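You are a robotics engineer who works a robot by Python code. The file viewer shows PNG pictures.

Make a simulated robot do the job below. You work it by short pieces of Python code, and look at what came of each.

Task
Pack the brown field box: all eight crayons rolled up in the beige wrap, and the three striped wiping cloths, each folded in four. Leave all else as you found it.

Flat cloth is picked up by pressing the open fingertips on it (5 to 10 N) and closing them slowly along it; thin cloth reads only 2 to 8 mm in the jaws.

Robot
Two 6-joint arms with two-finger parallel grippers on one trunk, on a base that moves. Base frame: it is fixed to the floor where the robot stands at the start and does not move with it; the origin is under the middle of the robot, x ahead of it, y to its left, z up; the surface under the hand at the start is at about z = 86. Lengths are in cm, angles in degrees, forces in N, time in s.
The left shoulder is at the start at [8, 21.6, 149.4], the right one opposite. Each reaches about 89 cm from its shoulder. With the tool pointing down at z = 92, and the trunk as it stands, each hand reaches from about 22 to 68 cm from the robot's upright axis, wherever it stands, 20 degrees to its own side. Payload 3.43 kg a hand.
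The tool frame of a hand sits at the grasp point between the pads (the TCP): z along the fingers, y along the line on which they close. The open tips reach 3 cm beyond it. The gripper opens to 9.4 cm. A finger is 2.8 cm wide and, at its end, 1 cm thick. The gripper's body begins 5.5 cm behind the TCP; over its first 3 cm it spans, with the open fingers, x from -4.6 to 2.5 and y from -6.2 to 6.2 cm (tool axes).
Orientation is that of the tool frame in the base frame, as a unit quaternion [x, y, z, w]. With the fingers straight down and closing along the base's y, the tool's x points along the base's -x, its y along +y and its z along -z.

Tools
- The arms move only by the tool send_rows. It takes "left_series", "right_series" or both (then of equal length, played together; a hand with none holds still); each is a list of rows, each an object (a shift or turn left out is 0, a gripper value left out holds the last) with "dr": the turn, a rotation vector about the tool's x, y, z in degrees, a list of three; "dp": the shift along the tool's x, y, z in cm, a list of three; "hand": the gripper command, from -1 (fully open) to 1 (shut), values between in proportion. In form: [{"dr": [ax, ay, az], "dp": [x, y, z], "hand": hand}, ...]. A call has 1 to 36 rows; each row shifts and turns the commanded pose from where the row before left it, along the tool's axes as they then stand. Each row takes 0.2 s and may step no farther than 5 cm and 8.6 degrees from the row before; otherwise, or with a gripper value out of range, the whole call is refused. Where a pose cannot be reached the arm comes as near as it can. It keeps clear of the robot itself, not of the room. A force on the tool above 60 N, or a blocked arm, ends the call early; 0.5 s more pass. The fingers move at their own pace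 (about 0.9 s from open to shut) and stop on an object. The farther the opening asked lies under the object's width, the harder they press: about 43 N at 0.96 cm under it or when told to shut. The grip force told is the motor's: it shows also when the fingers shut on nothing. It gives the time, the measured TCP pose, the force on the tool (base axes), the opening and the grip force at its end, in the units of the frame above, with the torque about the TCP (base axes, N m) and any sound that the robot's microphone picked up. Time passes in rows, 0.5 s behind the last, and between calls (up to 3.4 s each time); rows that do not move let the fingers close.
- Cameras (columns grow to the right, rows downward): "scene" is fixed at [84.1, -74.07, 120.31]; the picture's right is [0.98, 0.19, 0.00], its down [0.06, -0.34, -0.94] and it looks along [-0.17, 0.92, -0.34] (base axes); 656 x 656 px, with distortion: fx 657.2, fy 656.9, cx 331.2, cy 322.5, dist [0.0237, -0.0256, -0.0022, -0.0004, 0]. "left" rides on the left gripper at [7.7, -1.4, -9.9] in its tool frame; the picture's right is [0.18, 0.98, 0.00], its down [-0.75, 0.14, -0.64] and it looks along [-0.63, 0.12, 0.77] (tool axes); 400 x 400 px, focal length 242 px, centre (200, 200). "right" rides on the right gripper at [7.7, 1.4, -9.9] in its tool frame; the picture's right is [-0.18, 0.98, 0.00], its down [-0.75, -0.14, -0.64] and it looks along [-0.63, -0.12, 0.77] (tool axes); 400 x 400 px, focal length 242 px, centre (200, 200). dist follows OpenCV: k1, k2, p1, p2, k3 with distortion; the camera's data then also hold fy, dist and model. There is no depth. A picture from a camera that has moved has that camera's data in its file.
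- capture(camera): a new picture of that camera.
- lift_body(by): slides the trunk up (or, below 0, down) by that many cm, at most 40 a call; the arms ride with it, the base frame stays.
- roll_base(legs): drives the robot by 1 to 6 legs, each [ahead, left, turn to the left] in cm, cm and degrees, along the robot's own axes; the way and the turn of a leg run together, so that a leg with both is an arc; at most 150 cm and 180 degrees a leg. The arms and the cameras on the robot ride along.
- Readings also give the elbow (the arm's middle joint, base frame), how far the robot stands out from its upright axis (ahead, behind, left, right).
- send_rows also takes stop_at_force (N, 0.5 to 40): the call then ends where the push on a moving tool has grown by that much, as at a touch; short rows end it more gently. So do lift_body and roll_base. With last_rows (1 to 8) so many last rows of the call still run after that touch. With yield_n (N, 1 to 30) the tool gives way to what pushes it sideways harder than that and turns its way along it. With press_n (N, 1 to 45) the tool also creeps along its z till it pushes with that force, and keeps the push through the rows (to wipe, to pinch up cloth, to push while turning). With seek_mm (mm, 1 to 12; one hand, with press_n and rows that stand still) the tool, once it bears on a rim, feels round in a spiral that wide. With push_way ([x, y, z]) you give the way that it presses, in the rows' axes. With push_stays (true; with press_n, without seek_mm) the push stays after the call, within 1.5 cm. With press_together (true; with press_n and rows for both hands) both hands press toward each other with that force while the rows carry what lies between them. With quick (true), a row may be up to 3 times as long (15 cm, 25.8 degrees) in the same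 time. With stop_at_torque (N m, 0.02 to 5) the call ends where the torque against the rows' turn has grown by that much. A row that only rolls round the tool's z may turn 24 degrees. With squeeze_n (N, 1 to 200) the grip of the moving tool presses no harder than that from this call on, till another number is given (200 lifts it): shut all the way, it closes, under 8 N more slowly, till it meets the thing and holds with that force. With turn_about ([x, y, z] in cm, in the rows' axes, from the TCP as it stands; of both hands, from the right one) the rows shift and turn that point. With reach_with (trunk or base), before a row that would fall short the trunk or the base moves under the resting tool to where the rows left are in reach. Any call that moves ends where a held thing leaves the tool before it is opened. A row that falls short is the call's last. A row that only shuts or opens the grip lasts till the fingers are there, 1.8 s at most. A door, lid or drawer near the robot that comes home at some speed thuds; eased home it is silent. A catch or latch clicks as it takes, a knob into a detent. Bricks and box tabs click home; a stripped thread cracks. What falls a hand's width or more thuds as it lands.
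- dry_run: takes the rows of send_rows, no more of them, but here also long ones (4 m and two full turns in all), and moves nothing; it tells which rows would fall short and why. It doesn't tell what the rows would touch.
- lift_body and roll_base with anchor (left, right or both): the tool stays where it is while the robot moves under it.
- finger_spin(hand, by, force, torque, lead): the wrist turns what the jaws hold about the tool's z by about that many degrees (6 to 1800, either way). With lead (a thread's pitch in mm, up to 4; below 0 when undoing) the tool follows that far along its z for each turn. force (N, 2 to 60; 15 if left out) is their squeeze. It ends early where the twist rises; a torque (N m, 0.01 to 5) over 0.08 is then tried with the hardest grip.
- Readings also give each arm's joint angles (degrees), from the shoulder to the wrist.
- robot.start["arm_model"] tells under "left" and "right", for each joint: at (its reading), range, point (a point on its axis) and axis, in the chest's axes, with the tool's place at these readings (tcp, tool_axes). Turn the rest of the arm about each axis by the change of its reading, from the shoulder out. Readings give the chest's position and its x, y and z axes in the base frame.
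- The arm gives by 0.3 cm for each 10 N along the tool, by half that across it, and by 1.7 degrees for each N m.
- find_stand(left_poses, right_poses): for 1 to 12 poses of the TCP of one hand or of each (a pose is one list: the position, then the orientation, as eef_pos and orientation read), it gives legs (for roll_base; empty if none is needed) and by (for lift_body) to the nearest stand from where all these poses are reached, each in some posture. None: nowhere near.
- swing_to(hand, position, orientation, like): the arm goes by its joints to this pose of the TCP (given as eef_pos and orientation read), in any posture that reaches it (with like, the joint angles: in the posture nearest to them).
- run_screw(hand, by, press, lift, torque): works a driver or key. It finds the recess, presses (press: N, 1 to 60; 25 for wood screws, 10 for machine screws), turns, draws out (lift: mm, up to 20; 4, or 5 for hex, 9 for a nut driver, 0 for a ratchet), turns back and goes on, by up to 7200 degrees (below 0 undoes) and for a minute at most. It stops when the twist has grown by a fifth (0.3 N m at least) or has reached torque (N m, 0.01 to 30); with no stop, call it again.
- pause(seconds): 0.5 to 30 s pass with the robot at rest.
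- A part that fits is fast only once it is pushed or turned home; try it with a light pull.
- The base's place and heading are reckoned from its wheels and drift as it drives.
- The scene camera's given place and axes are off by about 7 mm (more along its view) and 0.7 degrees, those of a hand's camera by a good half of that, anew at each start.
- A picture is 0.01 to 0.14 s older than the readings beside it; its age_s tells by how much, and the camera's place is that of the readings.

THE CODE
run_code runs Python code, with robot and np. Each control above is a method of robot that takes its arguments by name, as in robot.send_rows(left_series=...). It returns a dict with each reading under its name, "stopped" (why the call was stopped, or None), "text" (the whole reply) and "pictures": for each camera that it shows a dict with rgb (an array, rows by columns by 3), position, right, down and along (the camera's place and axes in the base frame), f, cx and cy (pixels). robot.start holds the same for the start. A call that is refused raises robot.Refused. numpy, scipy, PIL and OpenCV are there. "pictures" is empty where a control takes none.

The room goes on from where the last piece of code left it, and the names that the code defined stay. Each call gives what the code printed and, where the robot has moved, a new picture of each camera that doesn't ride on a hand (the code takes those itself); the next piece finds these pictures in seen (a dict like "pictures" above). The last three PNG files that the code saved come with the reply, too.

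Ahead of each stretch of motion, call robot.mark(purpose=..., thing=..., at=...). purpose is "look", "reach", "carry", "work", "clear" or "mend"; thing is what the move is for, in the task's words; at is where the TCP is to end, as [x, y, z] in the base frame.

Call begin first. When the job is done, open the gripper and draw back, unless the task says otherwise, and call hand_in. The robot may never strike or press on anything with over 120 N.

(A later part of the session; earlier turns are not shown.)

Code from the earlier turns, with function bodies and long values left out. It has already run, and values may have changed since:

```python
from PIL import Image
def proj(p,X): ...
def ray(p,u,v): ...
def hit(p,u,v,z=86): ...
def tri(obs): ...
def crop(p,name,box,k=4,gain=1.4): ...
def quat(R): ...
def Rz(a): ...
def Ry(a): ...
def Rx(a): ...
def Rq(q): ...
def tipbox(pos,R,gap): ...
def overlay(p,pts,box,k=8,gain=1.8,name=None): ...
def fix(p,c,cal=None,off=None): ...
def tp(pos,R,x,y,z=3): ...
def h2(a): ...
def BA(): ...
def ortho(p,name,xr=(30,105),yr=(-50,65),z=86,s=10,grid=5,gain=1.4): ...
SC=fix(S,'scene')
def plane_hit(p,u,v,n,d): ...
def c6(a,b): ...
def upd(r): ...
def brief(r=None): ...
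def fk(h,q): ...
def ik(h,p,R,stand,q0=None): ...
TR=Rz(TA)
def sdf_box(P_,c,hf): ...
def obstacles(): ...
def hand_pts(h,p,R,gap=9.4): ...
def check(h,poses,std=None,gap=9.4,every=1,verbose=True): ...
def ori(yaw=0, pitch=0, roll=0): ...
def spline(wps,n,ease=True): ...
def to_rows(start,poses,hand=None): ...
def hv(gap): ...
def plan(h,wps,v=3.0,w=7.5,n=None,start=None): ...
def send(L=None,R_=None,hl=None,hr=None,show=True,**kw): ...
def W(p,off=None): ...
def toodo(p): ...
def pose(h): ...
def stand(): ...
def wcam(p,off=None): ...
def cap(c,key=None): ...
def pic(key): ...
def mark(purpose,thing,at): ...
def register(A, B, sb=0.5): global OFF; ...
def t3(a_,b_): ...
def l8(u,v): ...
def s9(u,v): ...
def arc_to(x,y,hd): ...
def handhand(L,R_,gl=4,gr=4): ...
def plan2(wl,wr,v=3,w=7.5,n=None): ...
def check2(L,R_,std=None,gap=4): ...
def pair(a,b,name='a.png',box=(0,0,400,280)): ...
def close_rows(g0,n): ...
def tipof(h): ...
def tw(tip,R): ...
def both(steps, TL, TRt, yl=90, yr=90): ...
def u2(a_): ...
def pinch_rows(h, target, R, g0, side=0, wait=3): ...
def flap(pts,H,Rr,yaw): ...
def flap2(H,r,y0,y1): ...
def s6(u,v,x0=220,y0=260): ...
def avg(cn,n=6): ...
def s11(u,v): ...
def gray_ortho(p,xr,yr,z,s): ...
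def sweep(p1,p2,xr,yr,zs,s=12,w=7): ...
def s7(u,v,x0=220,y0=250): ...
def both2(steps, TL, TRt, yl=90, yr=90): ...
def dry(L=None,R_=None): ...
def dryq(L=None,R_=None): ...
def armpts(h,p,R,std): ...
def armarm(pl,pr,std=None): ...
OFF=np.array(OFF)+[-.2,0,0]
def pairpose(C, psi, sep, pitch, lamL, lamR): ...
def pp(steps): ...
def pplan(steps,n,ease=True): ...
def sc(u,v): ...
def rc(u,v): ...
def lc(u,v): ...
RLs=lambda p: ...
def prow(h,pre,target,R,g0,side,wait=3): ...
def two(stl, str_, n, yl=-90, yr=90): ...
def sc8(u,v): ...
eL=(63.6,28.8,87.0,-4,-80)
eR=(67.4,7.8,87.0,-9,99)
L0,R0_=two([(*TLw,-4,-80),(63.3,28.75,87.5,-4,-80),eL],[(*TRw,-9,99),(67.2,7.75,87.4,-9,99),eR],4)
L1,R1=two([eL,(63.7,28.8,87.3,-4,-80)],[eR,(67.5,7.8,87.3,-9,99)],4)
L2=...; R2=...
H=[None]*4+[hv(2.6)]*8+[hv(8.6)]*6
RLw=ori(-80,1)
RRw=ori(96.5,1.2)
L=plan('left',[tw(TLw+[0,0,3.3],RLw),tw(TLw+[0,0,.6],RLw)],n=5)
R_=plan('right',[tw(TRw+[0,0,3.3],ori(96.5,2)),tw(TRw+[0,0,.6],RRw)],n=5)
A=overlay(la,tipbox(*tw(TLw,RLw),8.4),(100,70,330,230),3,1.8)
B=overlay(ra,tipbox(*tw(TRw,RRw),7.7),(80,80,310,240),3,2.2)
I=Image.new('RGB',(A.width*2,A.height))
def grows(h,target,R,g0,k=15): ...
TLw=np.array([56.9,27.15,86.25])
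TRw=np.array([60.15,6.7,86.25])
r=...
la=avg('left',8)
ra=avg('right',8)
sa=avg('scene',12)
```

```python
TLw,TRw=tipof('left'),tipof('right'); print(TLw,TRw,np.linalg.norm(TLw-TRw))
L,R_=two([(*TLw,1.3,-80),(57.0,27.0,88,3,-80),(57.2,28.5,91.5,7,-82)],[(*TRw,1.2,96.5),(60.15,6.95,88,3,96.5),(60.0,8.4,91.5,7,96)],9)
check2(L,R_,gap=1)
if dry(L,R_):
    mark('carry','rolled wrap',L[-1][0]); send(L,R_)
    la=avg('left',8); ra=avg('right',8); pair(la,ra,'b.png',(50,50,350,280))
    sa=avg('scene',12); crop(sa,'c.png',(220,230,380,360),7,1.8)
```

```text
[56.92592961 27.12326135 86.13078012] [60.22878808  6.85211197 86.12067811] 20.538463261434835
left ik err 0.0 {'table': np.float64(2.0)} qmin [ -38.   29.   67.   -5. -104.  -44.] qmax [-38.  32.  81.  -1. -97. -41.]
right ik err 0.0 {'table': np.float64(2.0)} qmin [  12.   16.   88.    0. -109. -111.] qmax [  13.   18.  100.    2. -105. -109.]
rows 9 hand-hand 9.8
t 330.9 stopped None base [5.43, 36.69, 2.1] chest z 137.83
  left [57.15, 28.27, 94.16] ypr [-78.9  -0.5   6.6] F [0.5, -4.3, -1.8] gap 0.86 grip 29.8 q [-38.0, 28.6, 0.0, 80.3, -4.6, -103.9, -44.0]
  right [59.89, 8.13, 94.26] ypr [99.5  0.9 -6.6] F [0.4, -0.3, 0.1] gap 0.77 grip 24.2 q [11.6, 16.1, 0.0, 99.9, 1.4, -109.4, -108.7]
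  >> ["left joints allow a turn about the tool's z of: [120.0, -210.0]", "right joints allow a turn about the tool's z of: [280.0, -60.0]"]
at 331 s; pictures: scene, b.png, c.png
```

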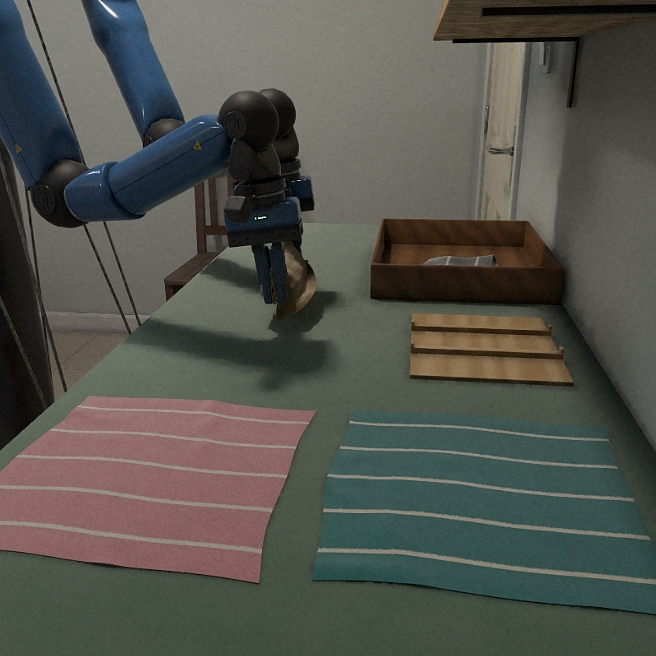

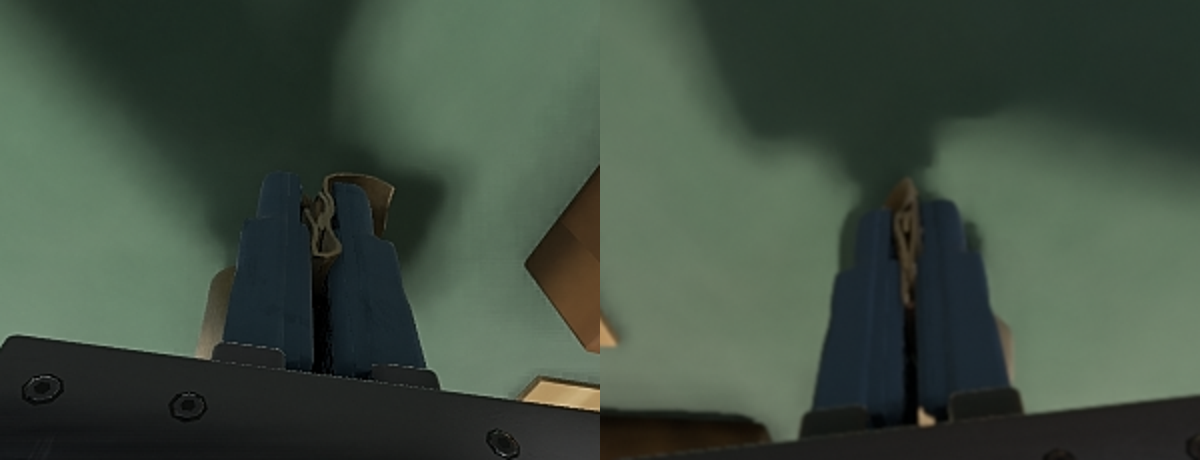

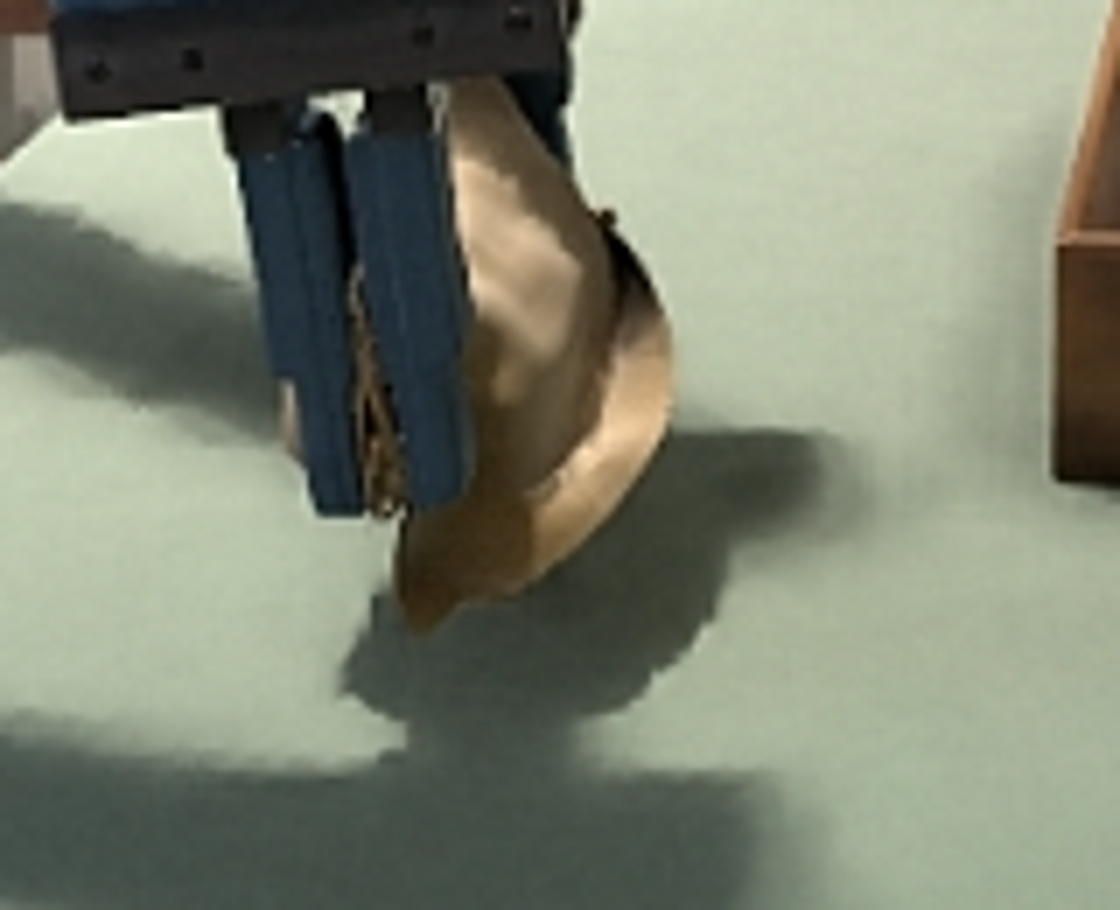

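```python
TLw,TRw=tipof('left'),tipof('right'); sep=np.linalg.norm(TLw-TRw); print(sep)
def ends(C,ang,pt,rl=0,rr=0,s=sep):
    d=TR@u2(90+ang)*s/2; C=np.array(C,float)
    return (*(C+d),pt,-90+ang+3,rl),(*(C-d),pt,90+ang+1,rr)
st=[((*TLw,7,-82,0),(*TRw,7,96,0)),ends([59.5,28,95],3,13),ends([63,42,96.5],1,14,0,3),ends([69.5,49,96.3],0,12,0,6),ends([73.3,49.8,93],0,9,0,8),ends([74.0,49.8,88.8],0,8,0,8),ends([74.6,49.8,87.3],0,8,0,8)]
L,R_=two([a for a,b in st],[b for a,b in st],26); END=st[-1]
print([round(float(np.linalg.norm((a[0]+3*a[1][:,2])-(b[0]+3*b[1][:,2]))),1) for a,b in zip(L,R_)])
check2(L,R_,gap=1); check2(L[-1:],R_[-1:],gap=3.6); print(min(armarm(a,b) for a,b in zip(L,R_))); print(dryq(L,R_))
```

```text
20.356098502741197
[20.4, 20.4, 20.4, 20.4, 20.4, 20.4, 20.4, 20.4, 20.4, 20.4, 20.4, 20.4, 20.4, 20.4, 20.4, 20.4, 20.4, 20.4, 20.4, 20.4, 20.4, 20.4, 20.4, 20.4, 20.4, 20.4]
left ik err 0.0 {'boxF': np.float64(1.7), 'boxL': np.float64(1.2), 'table': np.float64(2.6)} qmin [ -37.   19.   52.   -7. -110.  -85.] qmax [ -1.  41. 104.  -0. -85. -45.]
right ik err 0.0 {'boxF': np.float64(1.8), 'table': np.float64(2.4)} qmin [ -20.   14.   30.   -1. -110. -108.] qmax [ 11.  52. 108.   6. -72. -72.]
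rows 26 hand-hand 10.0
left ik err 0.0 {'boxF': np.float64(0.7), 'boxL': np.float64(1.1), 'table': np.float64(2.4)} qmin [ -1.  41.  52.  -0. -85. -85.] qmax [ -1.  41.  52.  -0. -85. -85.]
right ik err 0.0 {'boxF': np.float64(0.7), 'table': np.float64(2.2)} qmin [-17.  52.  30.   6. -72. -76.] qmax [-17.  52.  30.   6. -72. -76.]
rows 1 hand-hand 11.9
10.0
['every row is in reach']
at 331 s; pictures: scene
```

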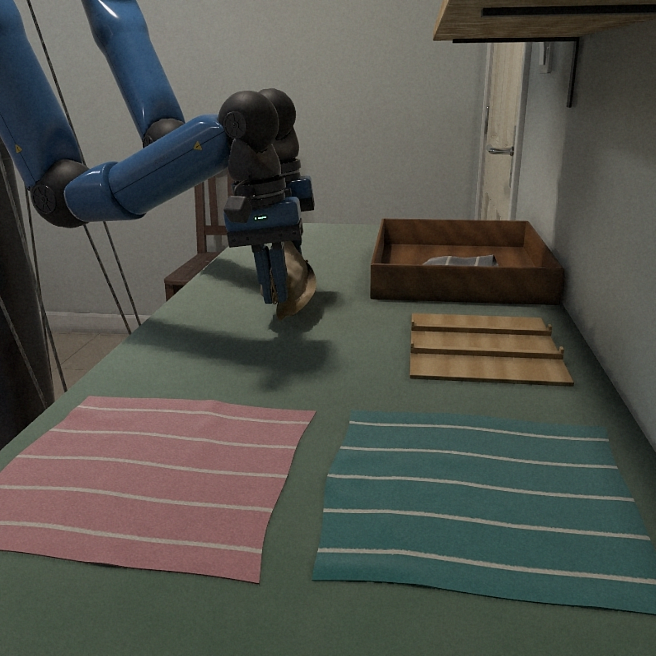

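```python
st=[((*TLw,7,-82,0),(*TRw,7,96,0)),ends([59.5,28,95],3,13),ends([63,42,96.5],1,14,0,3),ends([69.5,48.6,96.3],0,12,0,6),ends([73.2,49.3,93],0,9,0,8),ends([73.4,49.3,90.0],0,7,0,8)]
L,R_=two([a for a,b in st],[b for a,b in st],23); END=st[-1]
check2(L,R_,gap=1)
if dry(L,R_):
    mark('carry','rolled wrap',L[-1][0]); send(L,R_)
    la=avg('left',8); ra=avg('right',8); pair(la,ra,'b.png',(0,0,400,280))
    sa=avg('scene',12); crop(sa,'c.png',(350,190,510,310),8,1.8)
```

```text
left ik err 0.0 {'boxF': np.float64(1.6), 'boxL': np.float64(1.6)} qmin [ -37.   19.   60.   -7. -110.  -84.] qmax [ -1.  39. 104.  -0. -92. -45.]
right ik err 0.0 {'boxF': np.float64(1.5)} qmin [ -19.   14.   45.   -1. -110. -107.] qmax [ 11.  47. 108.   6. -83. -72.]
rows 23 hand-hand 10.0
t 336.1 stopped None base [5.43, 36.69, 2.1] chest z 137.83
  left [72.98, 59.27, 92.76] ypr [-83.5  -0.6   7.1] F [-0.5, -4.1, -0.5] gap 0.86 grip 29.9 q [-1.3, 38.5, 0.0, 60.6, -0.1, -91.9, -84.1]
  right [74.05, 38.42, 93.04] ypr [94.5 -8.2 -7.3] F [-1.1, 0.5, -1.5] gap 0.77 grip 23.9 q [-17.3, 46.1, 0.0, 46.6, 6.0, -83.6, -75.1]
  >> ["left joints allow a turn about the tool's z of: [80.0, -250.0]", "right joints allow a turn about the tool's z of: [240.0, -90.0]"]
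at 336 s; pictures: scene, b.png, c.png
```

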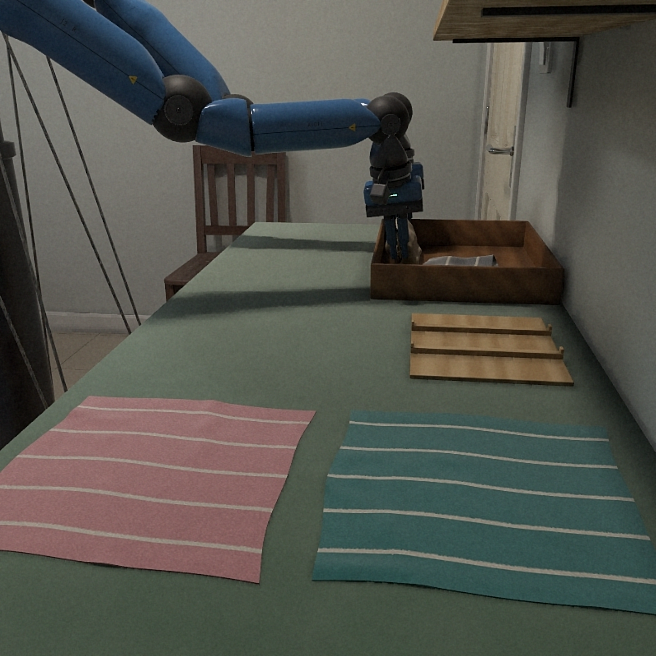

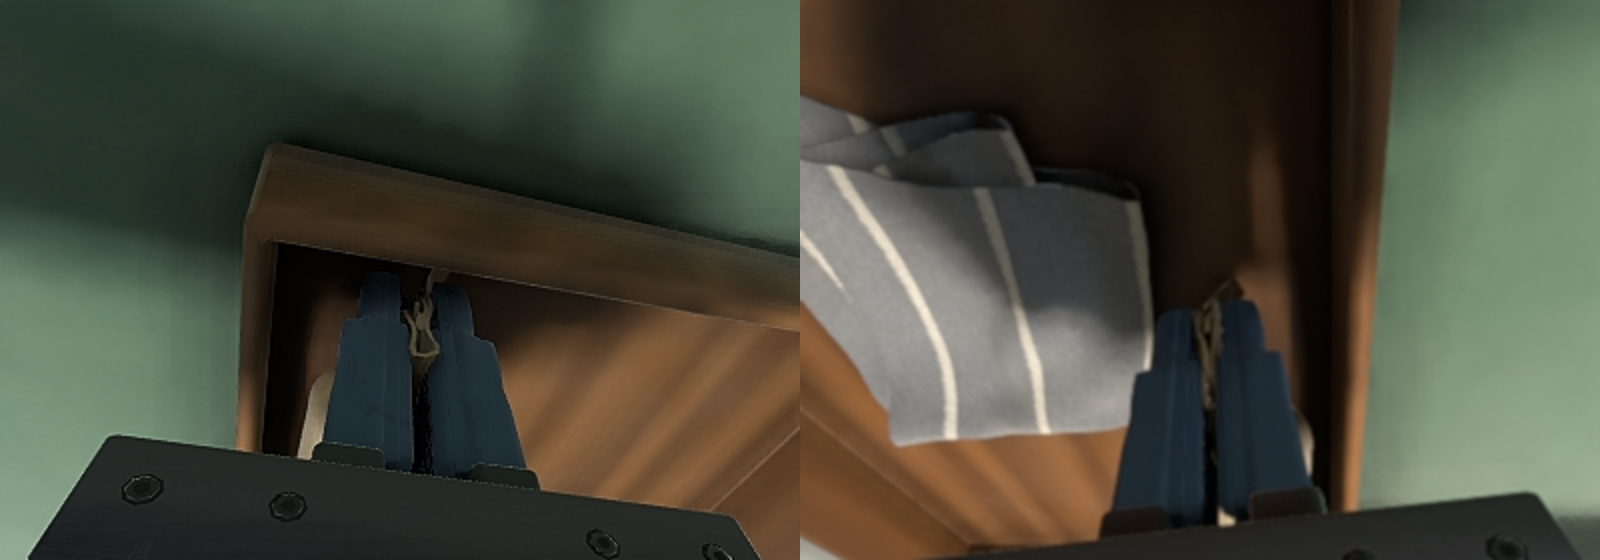

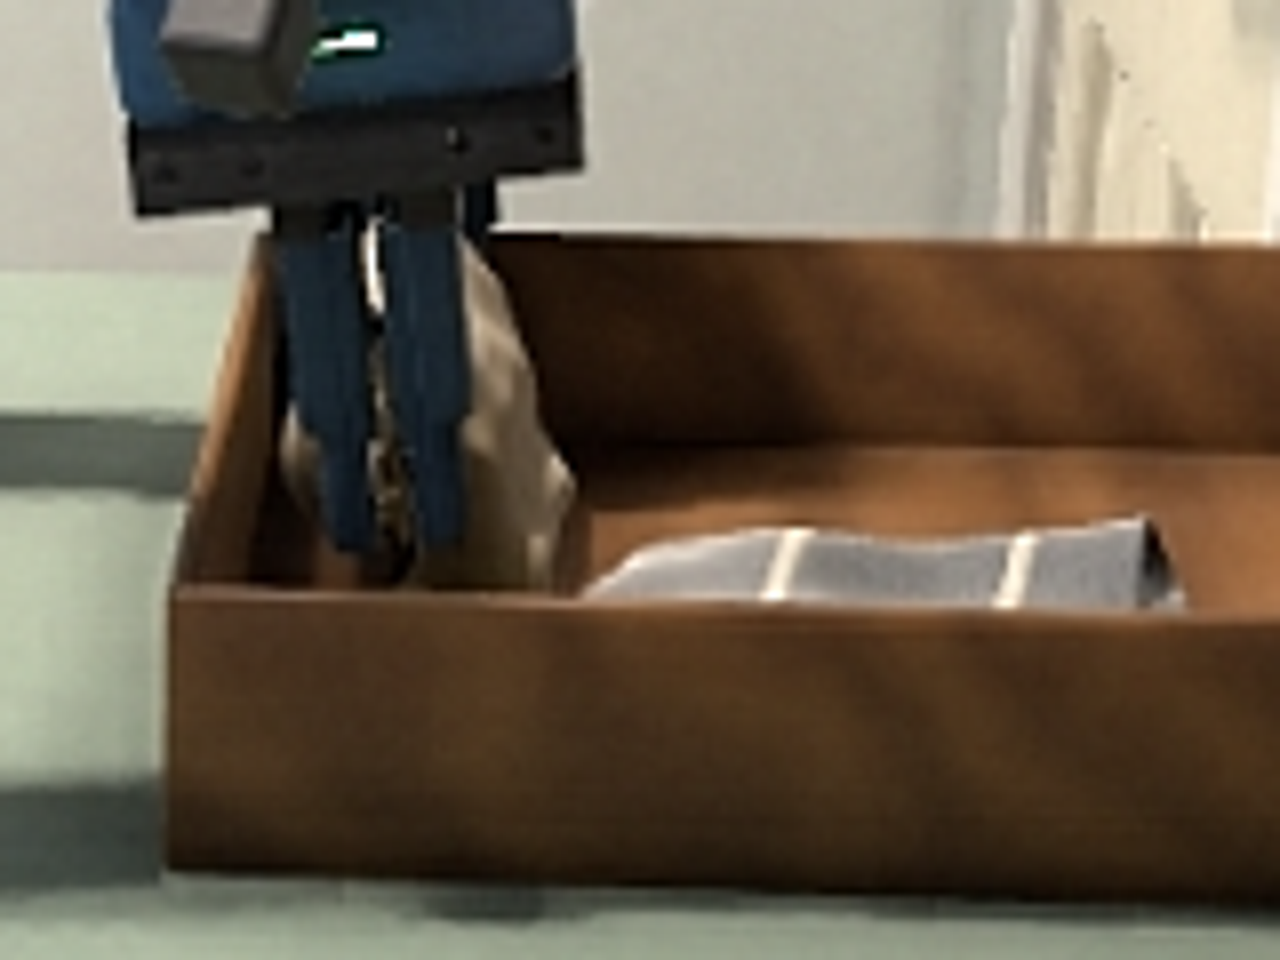

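```python
st=[END,ends([73.4,49.3,88.9],0,7,0,9),ends([74.6,49.35,88.1],0,8,0,10),ends([75.7,49.4,87.1],0,9,0,11)]
L,R_=two([a for a,b in st],[b for a,b in st],8); END=st[-1]
check2(L,R_,gap=1)
if dry(L,R_):
    mark('carry','rolled wrap',L[-1][0]); send(L,R_)
    la=avg('left',8); ra=avg('right',8); pair(la,ra,'b.png',(0,0,400,280))
    sa=avg('scene',12); crop(sa,'c.png',(350,190,510,310),8,1.8)
```

```text
left ik err 0.0 {'boxF': np.float64(1.2), 'boxL': np.float64(1.6), 'table': np.float64(2.4)} qmin [ -1.  39.  49.  -0. -92. -84.] qmax [ -1.  42.  60.  -0. -82. -84.]
right ik err 0.0 {'boxF': np.float64(1.3), 'table': np.float64(2.1)} qmin [-17.  47.  26.   6. -82. -78.] qmax [-16.  54.  45.   9. -68. -75.]
rows 8 hand-hand 12.0
t 338.3 stopped None base [5.43, 36.69, 2.1] chest z 137.83
  left [75.1, 59.19, 90.21] ypr [-83.5  -0.4   8.7] F [-2.3, -2.0, 0.7] gap 0.86 grip 30.1 q [-1.5, 42.7, 0.0, 48.3, -0.5, -82.3, -83.9]
  right [76.24, 38.35, 90.11] ypr [ 94.7 -10.6  -9.3] F [1.1, 1.8, 0.1] gap 0.77 grip 24.1 q [-15.9, 53.0, 0.0, 27.3, 8.6, -69.0, -78.3]
  >> ["left joints allow a turn about the tool's z of: [80.0, -250.0]", "right joints allow a turn about the tool's z of: [250.0, -90.0]"]
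at 338 s; pictures: scene, b.png, c.png
```

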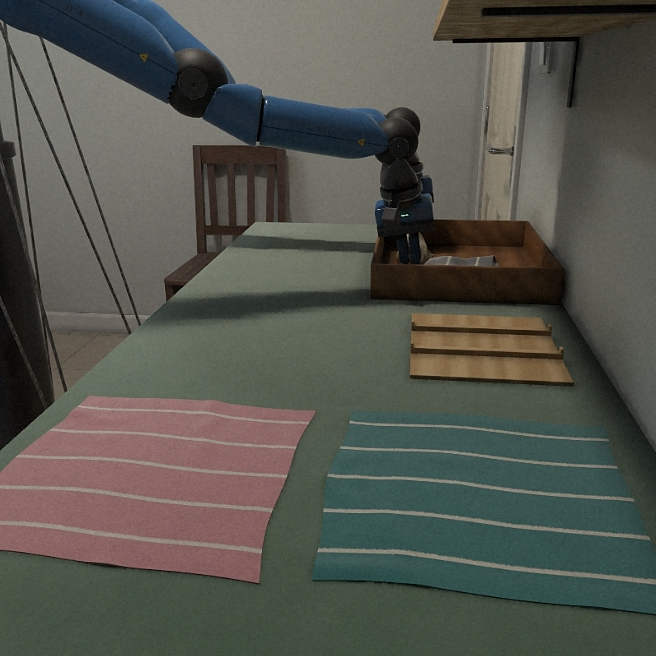

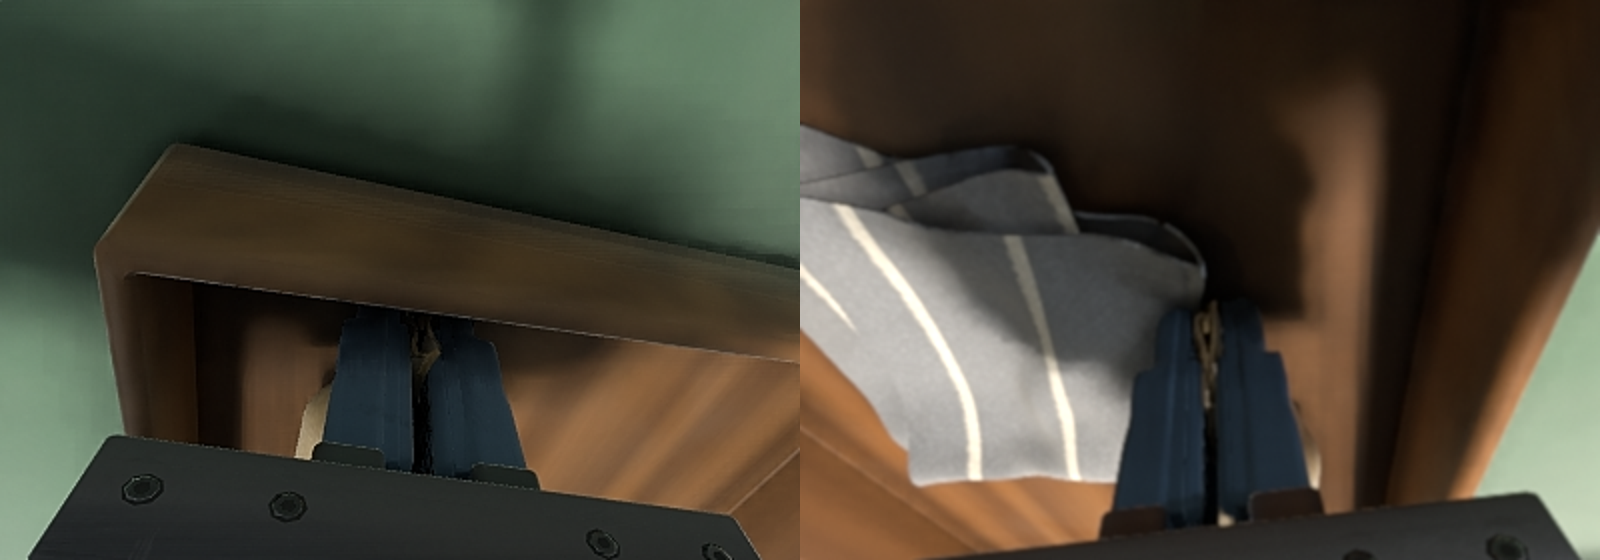

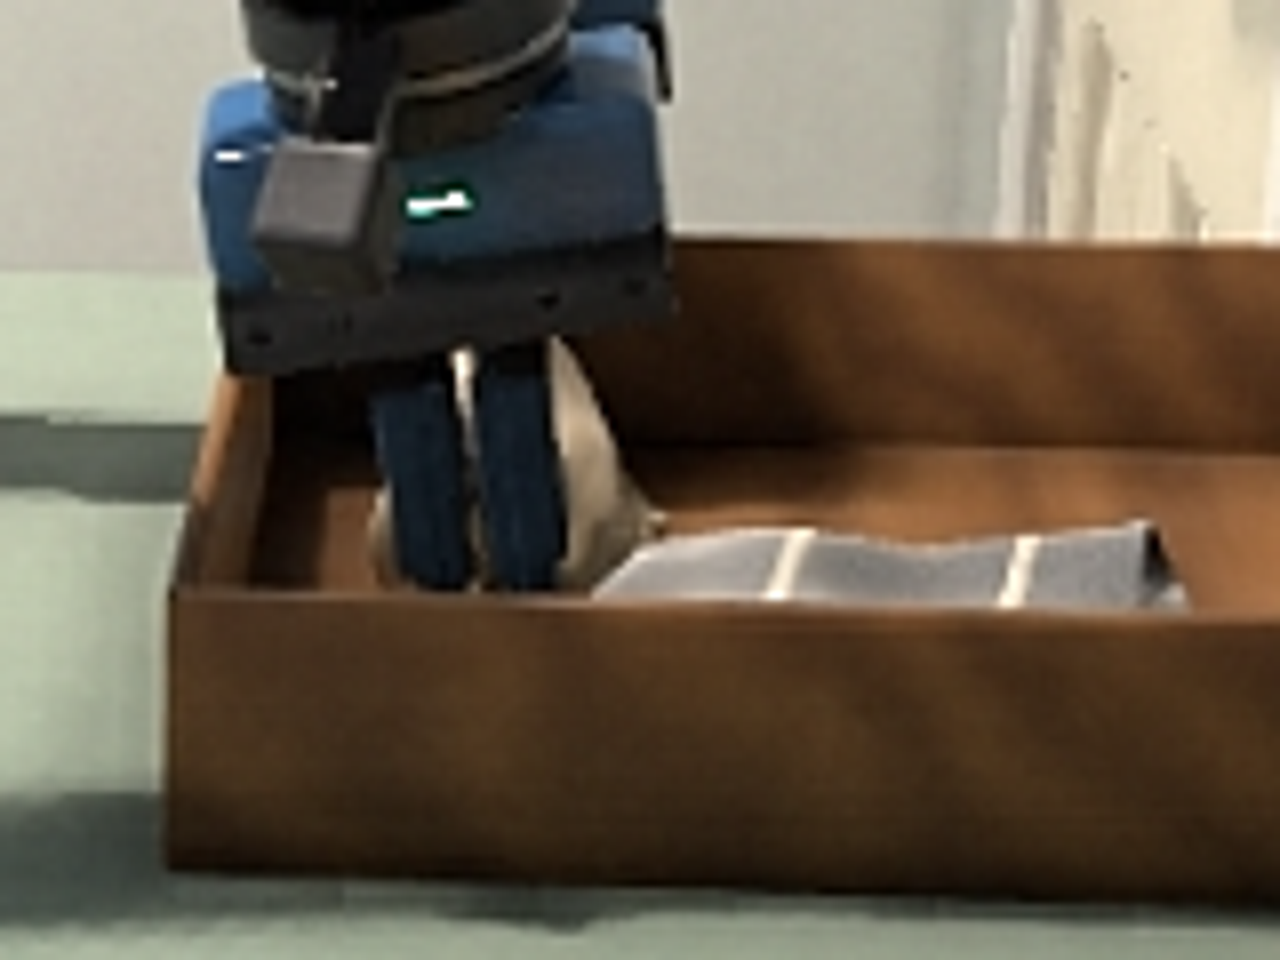

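```python
e1=ends([75.7,49.4,87.5],0,9,0,11)
L1,R1=two([END[0],e1[0]],[END[1],e1[1]],5)
st=[e1,ends([75.4,49.4,92.5],0,10,0,9,s=21.5),ends([74,47,98],0,18,0,5,s=22)]
L2,R2=two([a for a,b in st],[b for a,b in st],8)
L=L1+L2; R_=R1+R2; H=[hv(2.6),hv(3.2),hv(3.8),hv(4.3),hv(4.3)]+[None]*8
check2(L,R_,gap=4.3)
if dry(L,R_):
    mark('clear','rolled wrap',L[-1][0]); send(L,R_,hl=H,hr=H)
    la=avg('left',8); ra=avg('right',8); cap('left','w8l'); cap('right','w8r'); pair(la,ra,'b.png',(0,50,400,290))
    sa=avg('scene',12); crop(sa,'c.png',(350,190,510,310),8,1.8)
    A=ortho(la,None,(66,94),(34,65),88,24,2,1.9); B=ortho(ra,None,(66,94),(29,60),88,24,2,2.1)
    I=Image.new('RGB',(A.width*2,A.height)); I.paste(A,(0,0)); I.paste(B,(A.width,0)); I.save('a.png')
```

```text
left ik err 0.0 {'boxF': np.float64(1.3), 'boxL': np.float64(1.2), 'table': np.float64(2.2)} qmin [ -3.  34.  48.  -1. -98. -85.] qmax [ -1.  43.  81.  -0. -82. -83.]
right ik err 0.0 {'boxF': np.float64(1.3), 'table': np.float64(1.9)} qmin [-17.  39.  25.  -0. -93. -78.] qmax [-16.  54.  73.   9. -68. -75.]
rows 13 hand-hand 12.5
t 342.0 stopped None base [5.43, 36.69, 2.1] chest z 137.83
  left [72.84, 57.68, 100.8] ypr [-84.1  -0.9  18.3] F [0.1, -2.2, -1.6] gap 4.27 grip 0.0 q [-3.2, 33.9, 0.0, 81.8, -1.5, -97.4, -83.0]
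  right [74.28, 35.31, 100.78] ypr [ 94.2  -5.  -18. ] F [0.9, -1.9, 0.0] gap 4.27 grip 0.0 q [-16.3, 38.9, 0.0, 72.6, 0.3, -92.8, -75.1]
  >> ["left joints allow a turn about the tool's z of: [90.0, -250.0]", "right joints allow a turn about the tool's z of: [240.0, -90.0]"]
at 342 s; pictures: scene, b.png, c.png, a.png
```

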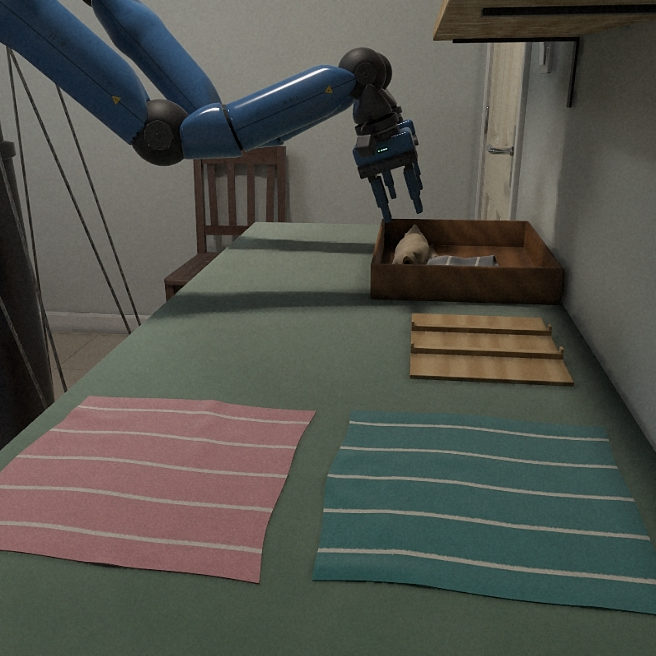

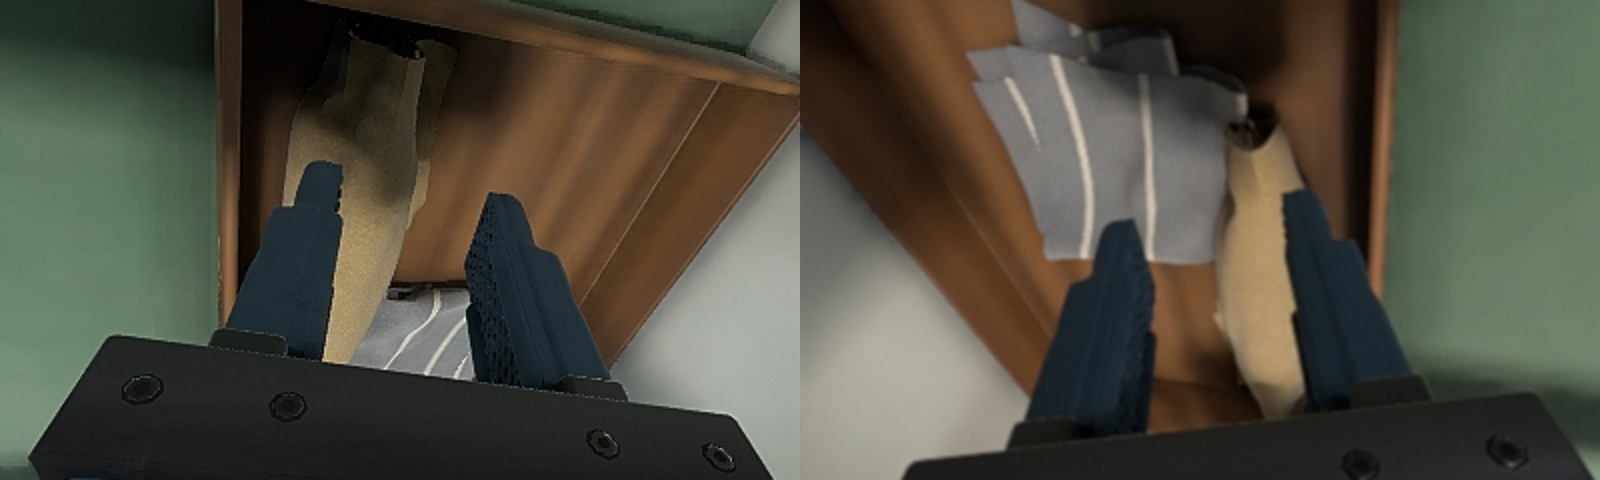

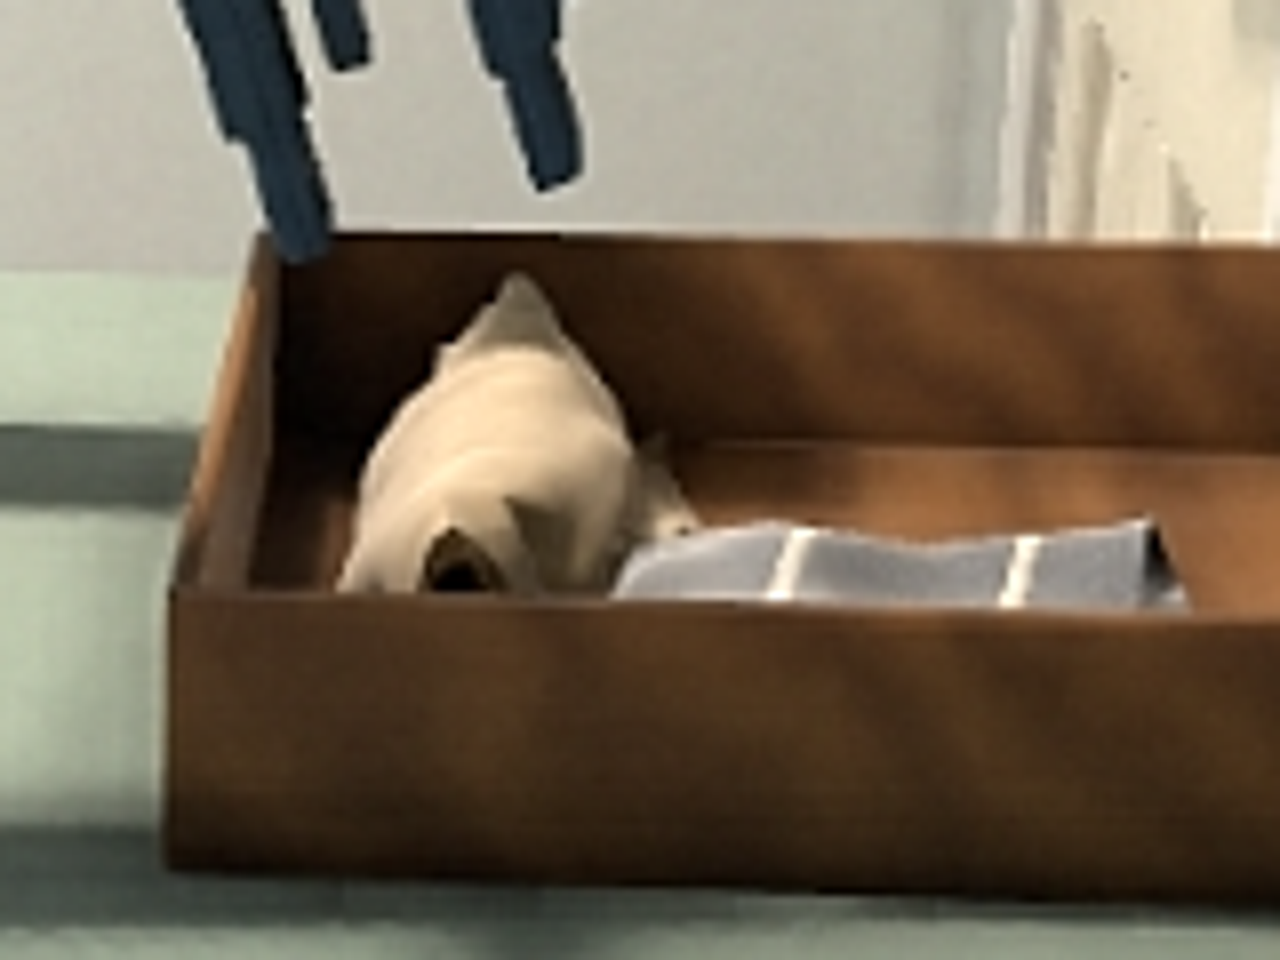

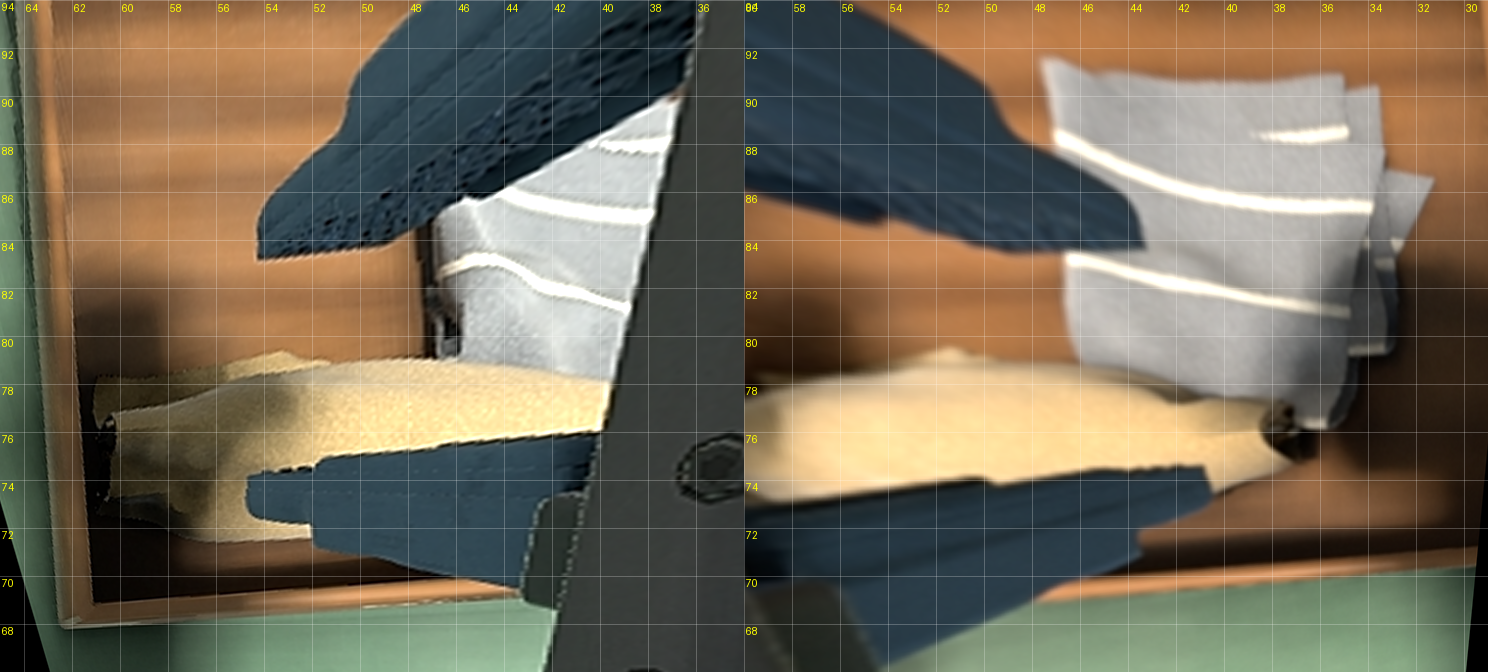

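```python
print(tri([(sa,414.4,224),(la,203,50+55/2)]))
leg=arc_to(8.0,-13.0,stand()[2]); print(stand(),leg)
d=np.array([8-stand()[0],-13-stand()[1],0])
mark('reach','pink cloth',pose('left')[0]+d)
r=upd(robot.roll_base(legs=[leg])); brief(r); print(stand())
la=avg('left',6); ra=avg('right',6); cap('left','p0l'); cap('right','p0r'); pair(la,ra,'b.png',(0,0,400,290))
A=ortho(la,None,(40,104),(-42,22),86.05,12,5,1.5); B=ortho(ra,None,(40,104),(-42,22),86.05,12,5,1.7)
I=Image.new('RGB',(A.width*2,A.height)); I.paste(A,(0,0)); I.paste(B,(A.width,0)); I.save('a.png')
ortho(SC,'c.png',(40,104),(-42,22),86.05,12,5,1.5)
```

```text
(array([74.77593238, 60.96074786, 91.15340967]), [array([-1.1,  0.4]), array([3. , 0.6])])
(np.float64(5.1911574173807065), np.float64(36.642237381513745), np.float64(2.219254403313511), np.float64(137.82999999999998)) [0.88, -49.71, 0.0]
t 345.2 stopped None base [7.45, -12.54, 1.4] chest z 137.83
  left [75.21, 8.65, 100.73] ypr [-84.3  -1.   18.1] F [-1.8, -1.8, -0.7] gap 4.27 grip 0.0 q [-3.2, 33.9, 0.0, 81.8, -1.5, -97.5, -83.1]
  right [76.57, -13.7, 100.76] ypr [ 94.   -4.9 -18. ] F [0.2, -1.6, -0.3] gap 4.27 grip 0.1 q [-16.4, 39.0, 0.0, 72.5, 0.3, -92.8, -75.1]
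(np.float64(7.775033621777647), np.float64(-12.053529208204825), np.float64(1.984283190719314), np.float64(137.82999999999998))
at 345 s; pictures: scene, b.png, a.png, c.png
```

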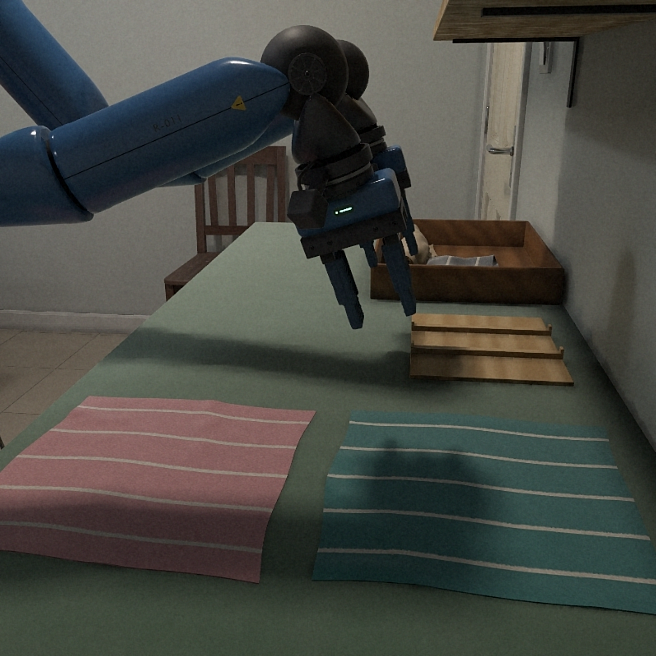

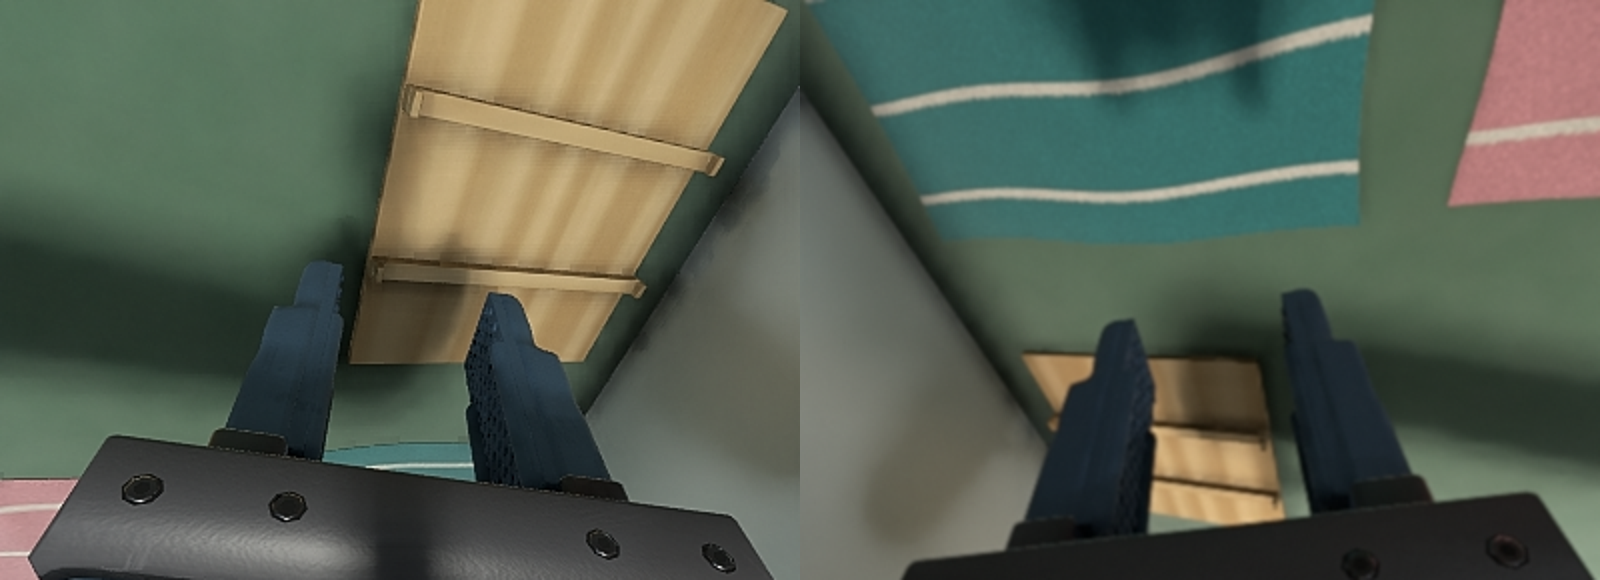

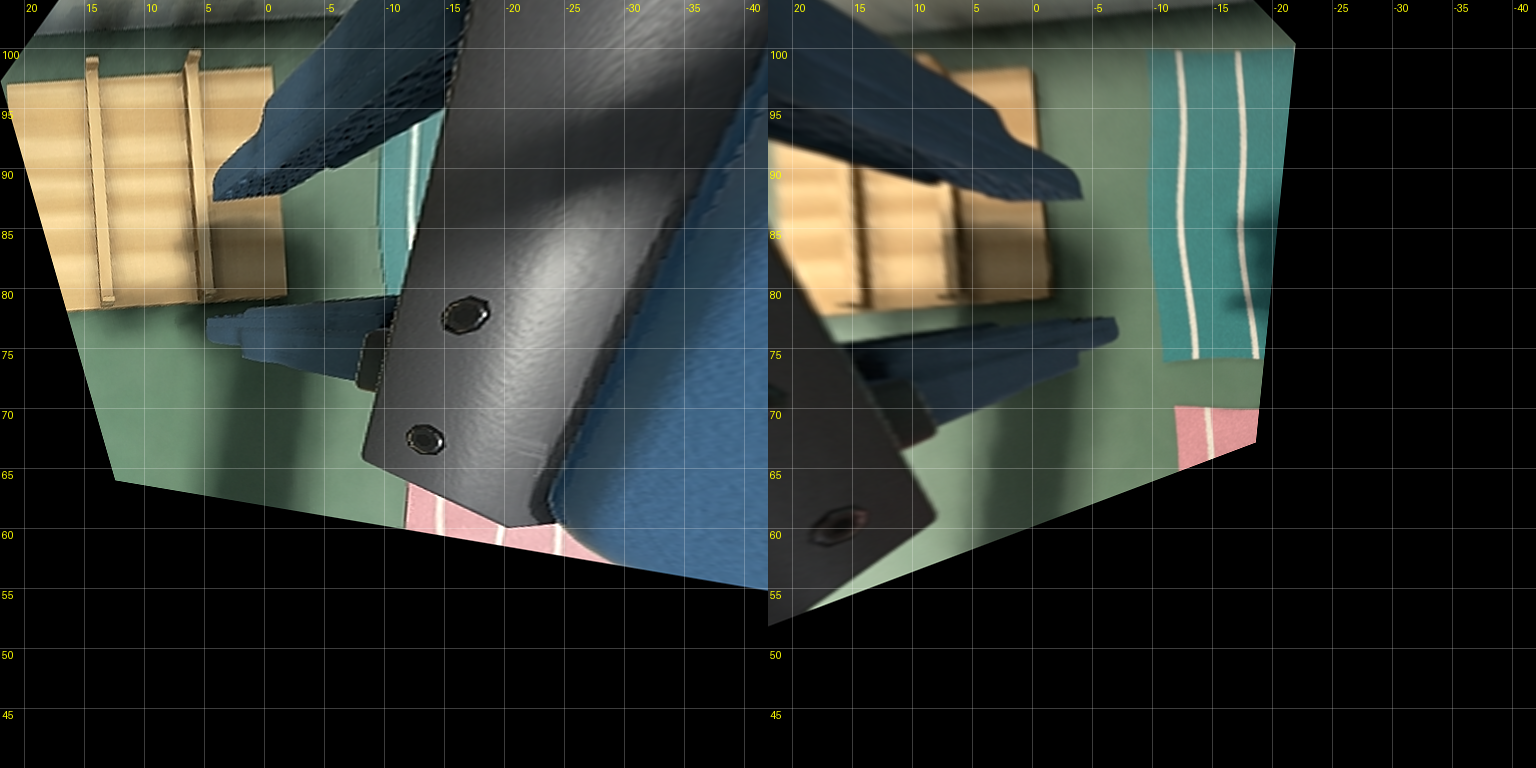

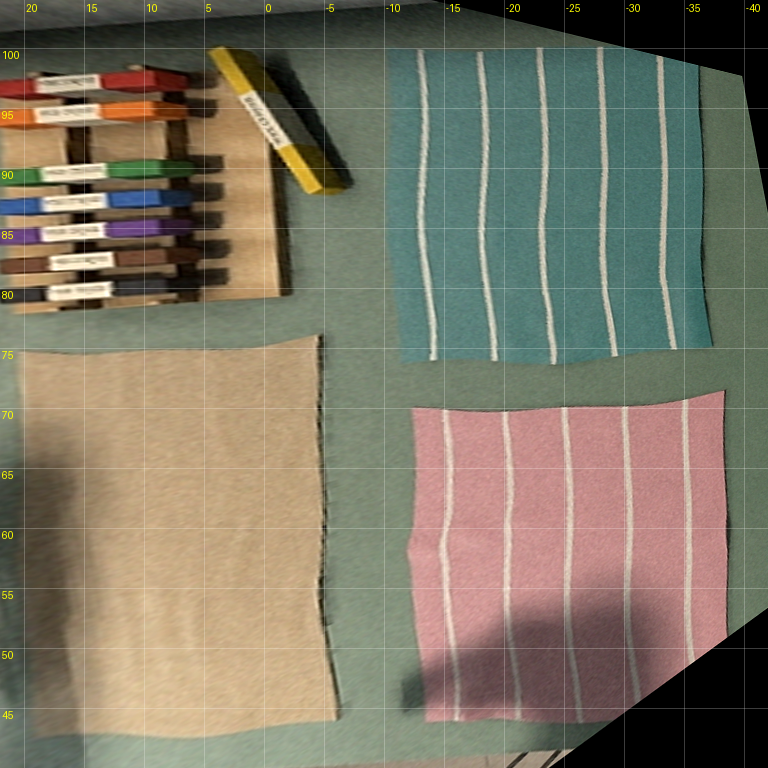

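```python
OFF=np.array(OFF)+[-.15,-.4,0]
RLw=ori(-91.7,0); RRw=ori(88.3,0)
TL=np.array([58.05,-14.1,86.1]); TRt=np.array([58.8,-36.7,86.1])
wl=[tw([63,-7,94.5],ori(-91,9)),tw(TL+[.2,.2,3.5],ori(-91.7,1)),tw(TL+[0,0,1.5],RLw)]
wr=[tw([64,-30,94.5],ori(89,10,2)),tw(TRt+[.2,.2,3.5],ori(88.3,2)),tw(TRt+[0,0,1.5],RRw)]
L,R_=plan2(wl,wr,v=3)
check2(L,R_,gap=4)
if dry(L,R_):
    mark('reach','pink cloth',L[-1][0]); send(L,R_,hl=hv(3.1),hr=hv(3.1))
    la=avg('left',6); ra=avg('right',6); cap('left','p1l'); cap('right','p1r'); pair(la,ra,'b.png',(0,0,400,290))
    A=ortho(la,None,(42,74),(-42,-10),86.05,24,2,1.3); B=ortho(ra,None,(42,74),(-42,-10),86.05,24,2,1.5)
    I=Image.new('RGB',(A.width*2,A.height)); I.paste(A,(0,0)); I.paste(B,(A.width,0)); I.save('a.png')
```

```text
left ik err 0.0 {'table': np.float64(3.1)} qmin [ -31.   23.   83.   -4. -111.  -82.] qmax [ -4.  33.  95.   0. -99. -59.]
right ik err 0.0 {'table': np.float64(3.1)} qmin [ -16.   13.   76.   -0. -113.  -96.] qmax [  6.  37. 105.   2. -95. -76.]
rows 14 hand-hand 12.2
t 349.0 stopped None base [7.82, -12.33, 1.3] chest z 137.83
  left [58.36, -14.01, 90.61] ypr [-88.3   0.2   0.4] F [-0.5, -1.6, -1.1] gap 3.1 grip 0.0 q [-30.5, 22.8, 0.0, 83.3, -0.4, -105.8, -59.6]
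  right [59.01, -36.65, 90.59] ypr [91.7  0.  -0.3] F [1.8, 0.4, 0.3] gap 3.07 grip 0.0 q [5.8, 12.6, 0.0, 98.2, 0.0, -110.6, -95.9]
  >> ["left joints allow a turn about the tool's z of: [110.0, -230.0]", "right joints allow a turn about the tool's z of: [260.0, -70.0]"]
at 349 s; pictures: scene, b.png, a.png
```

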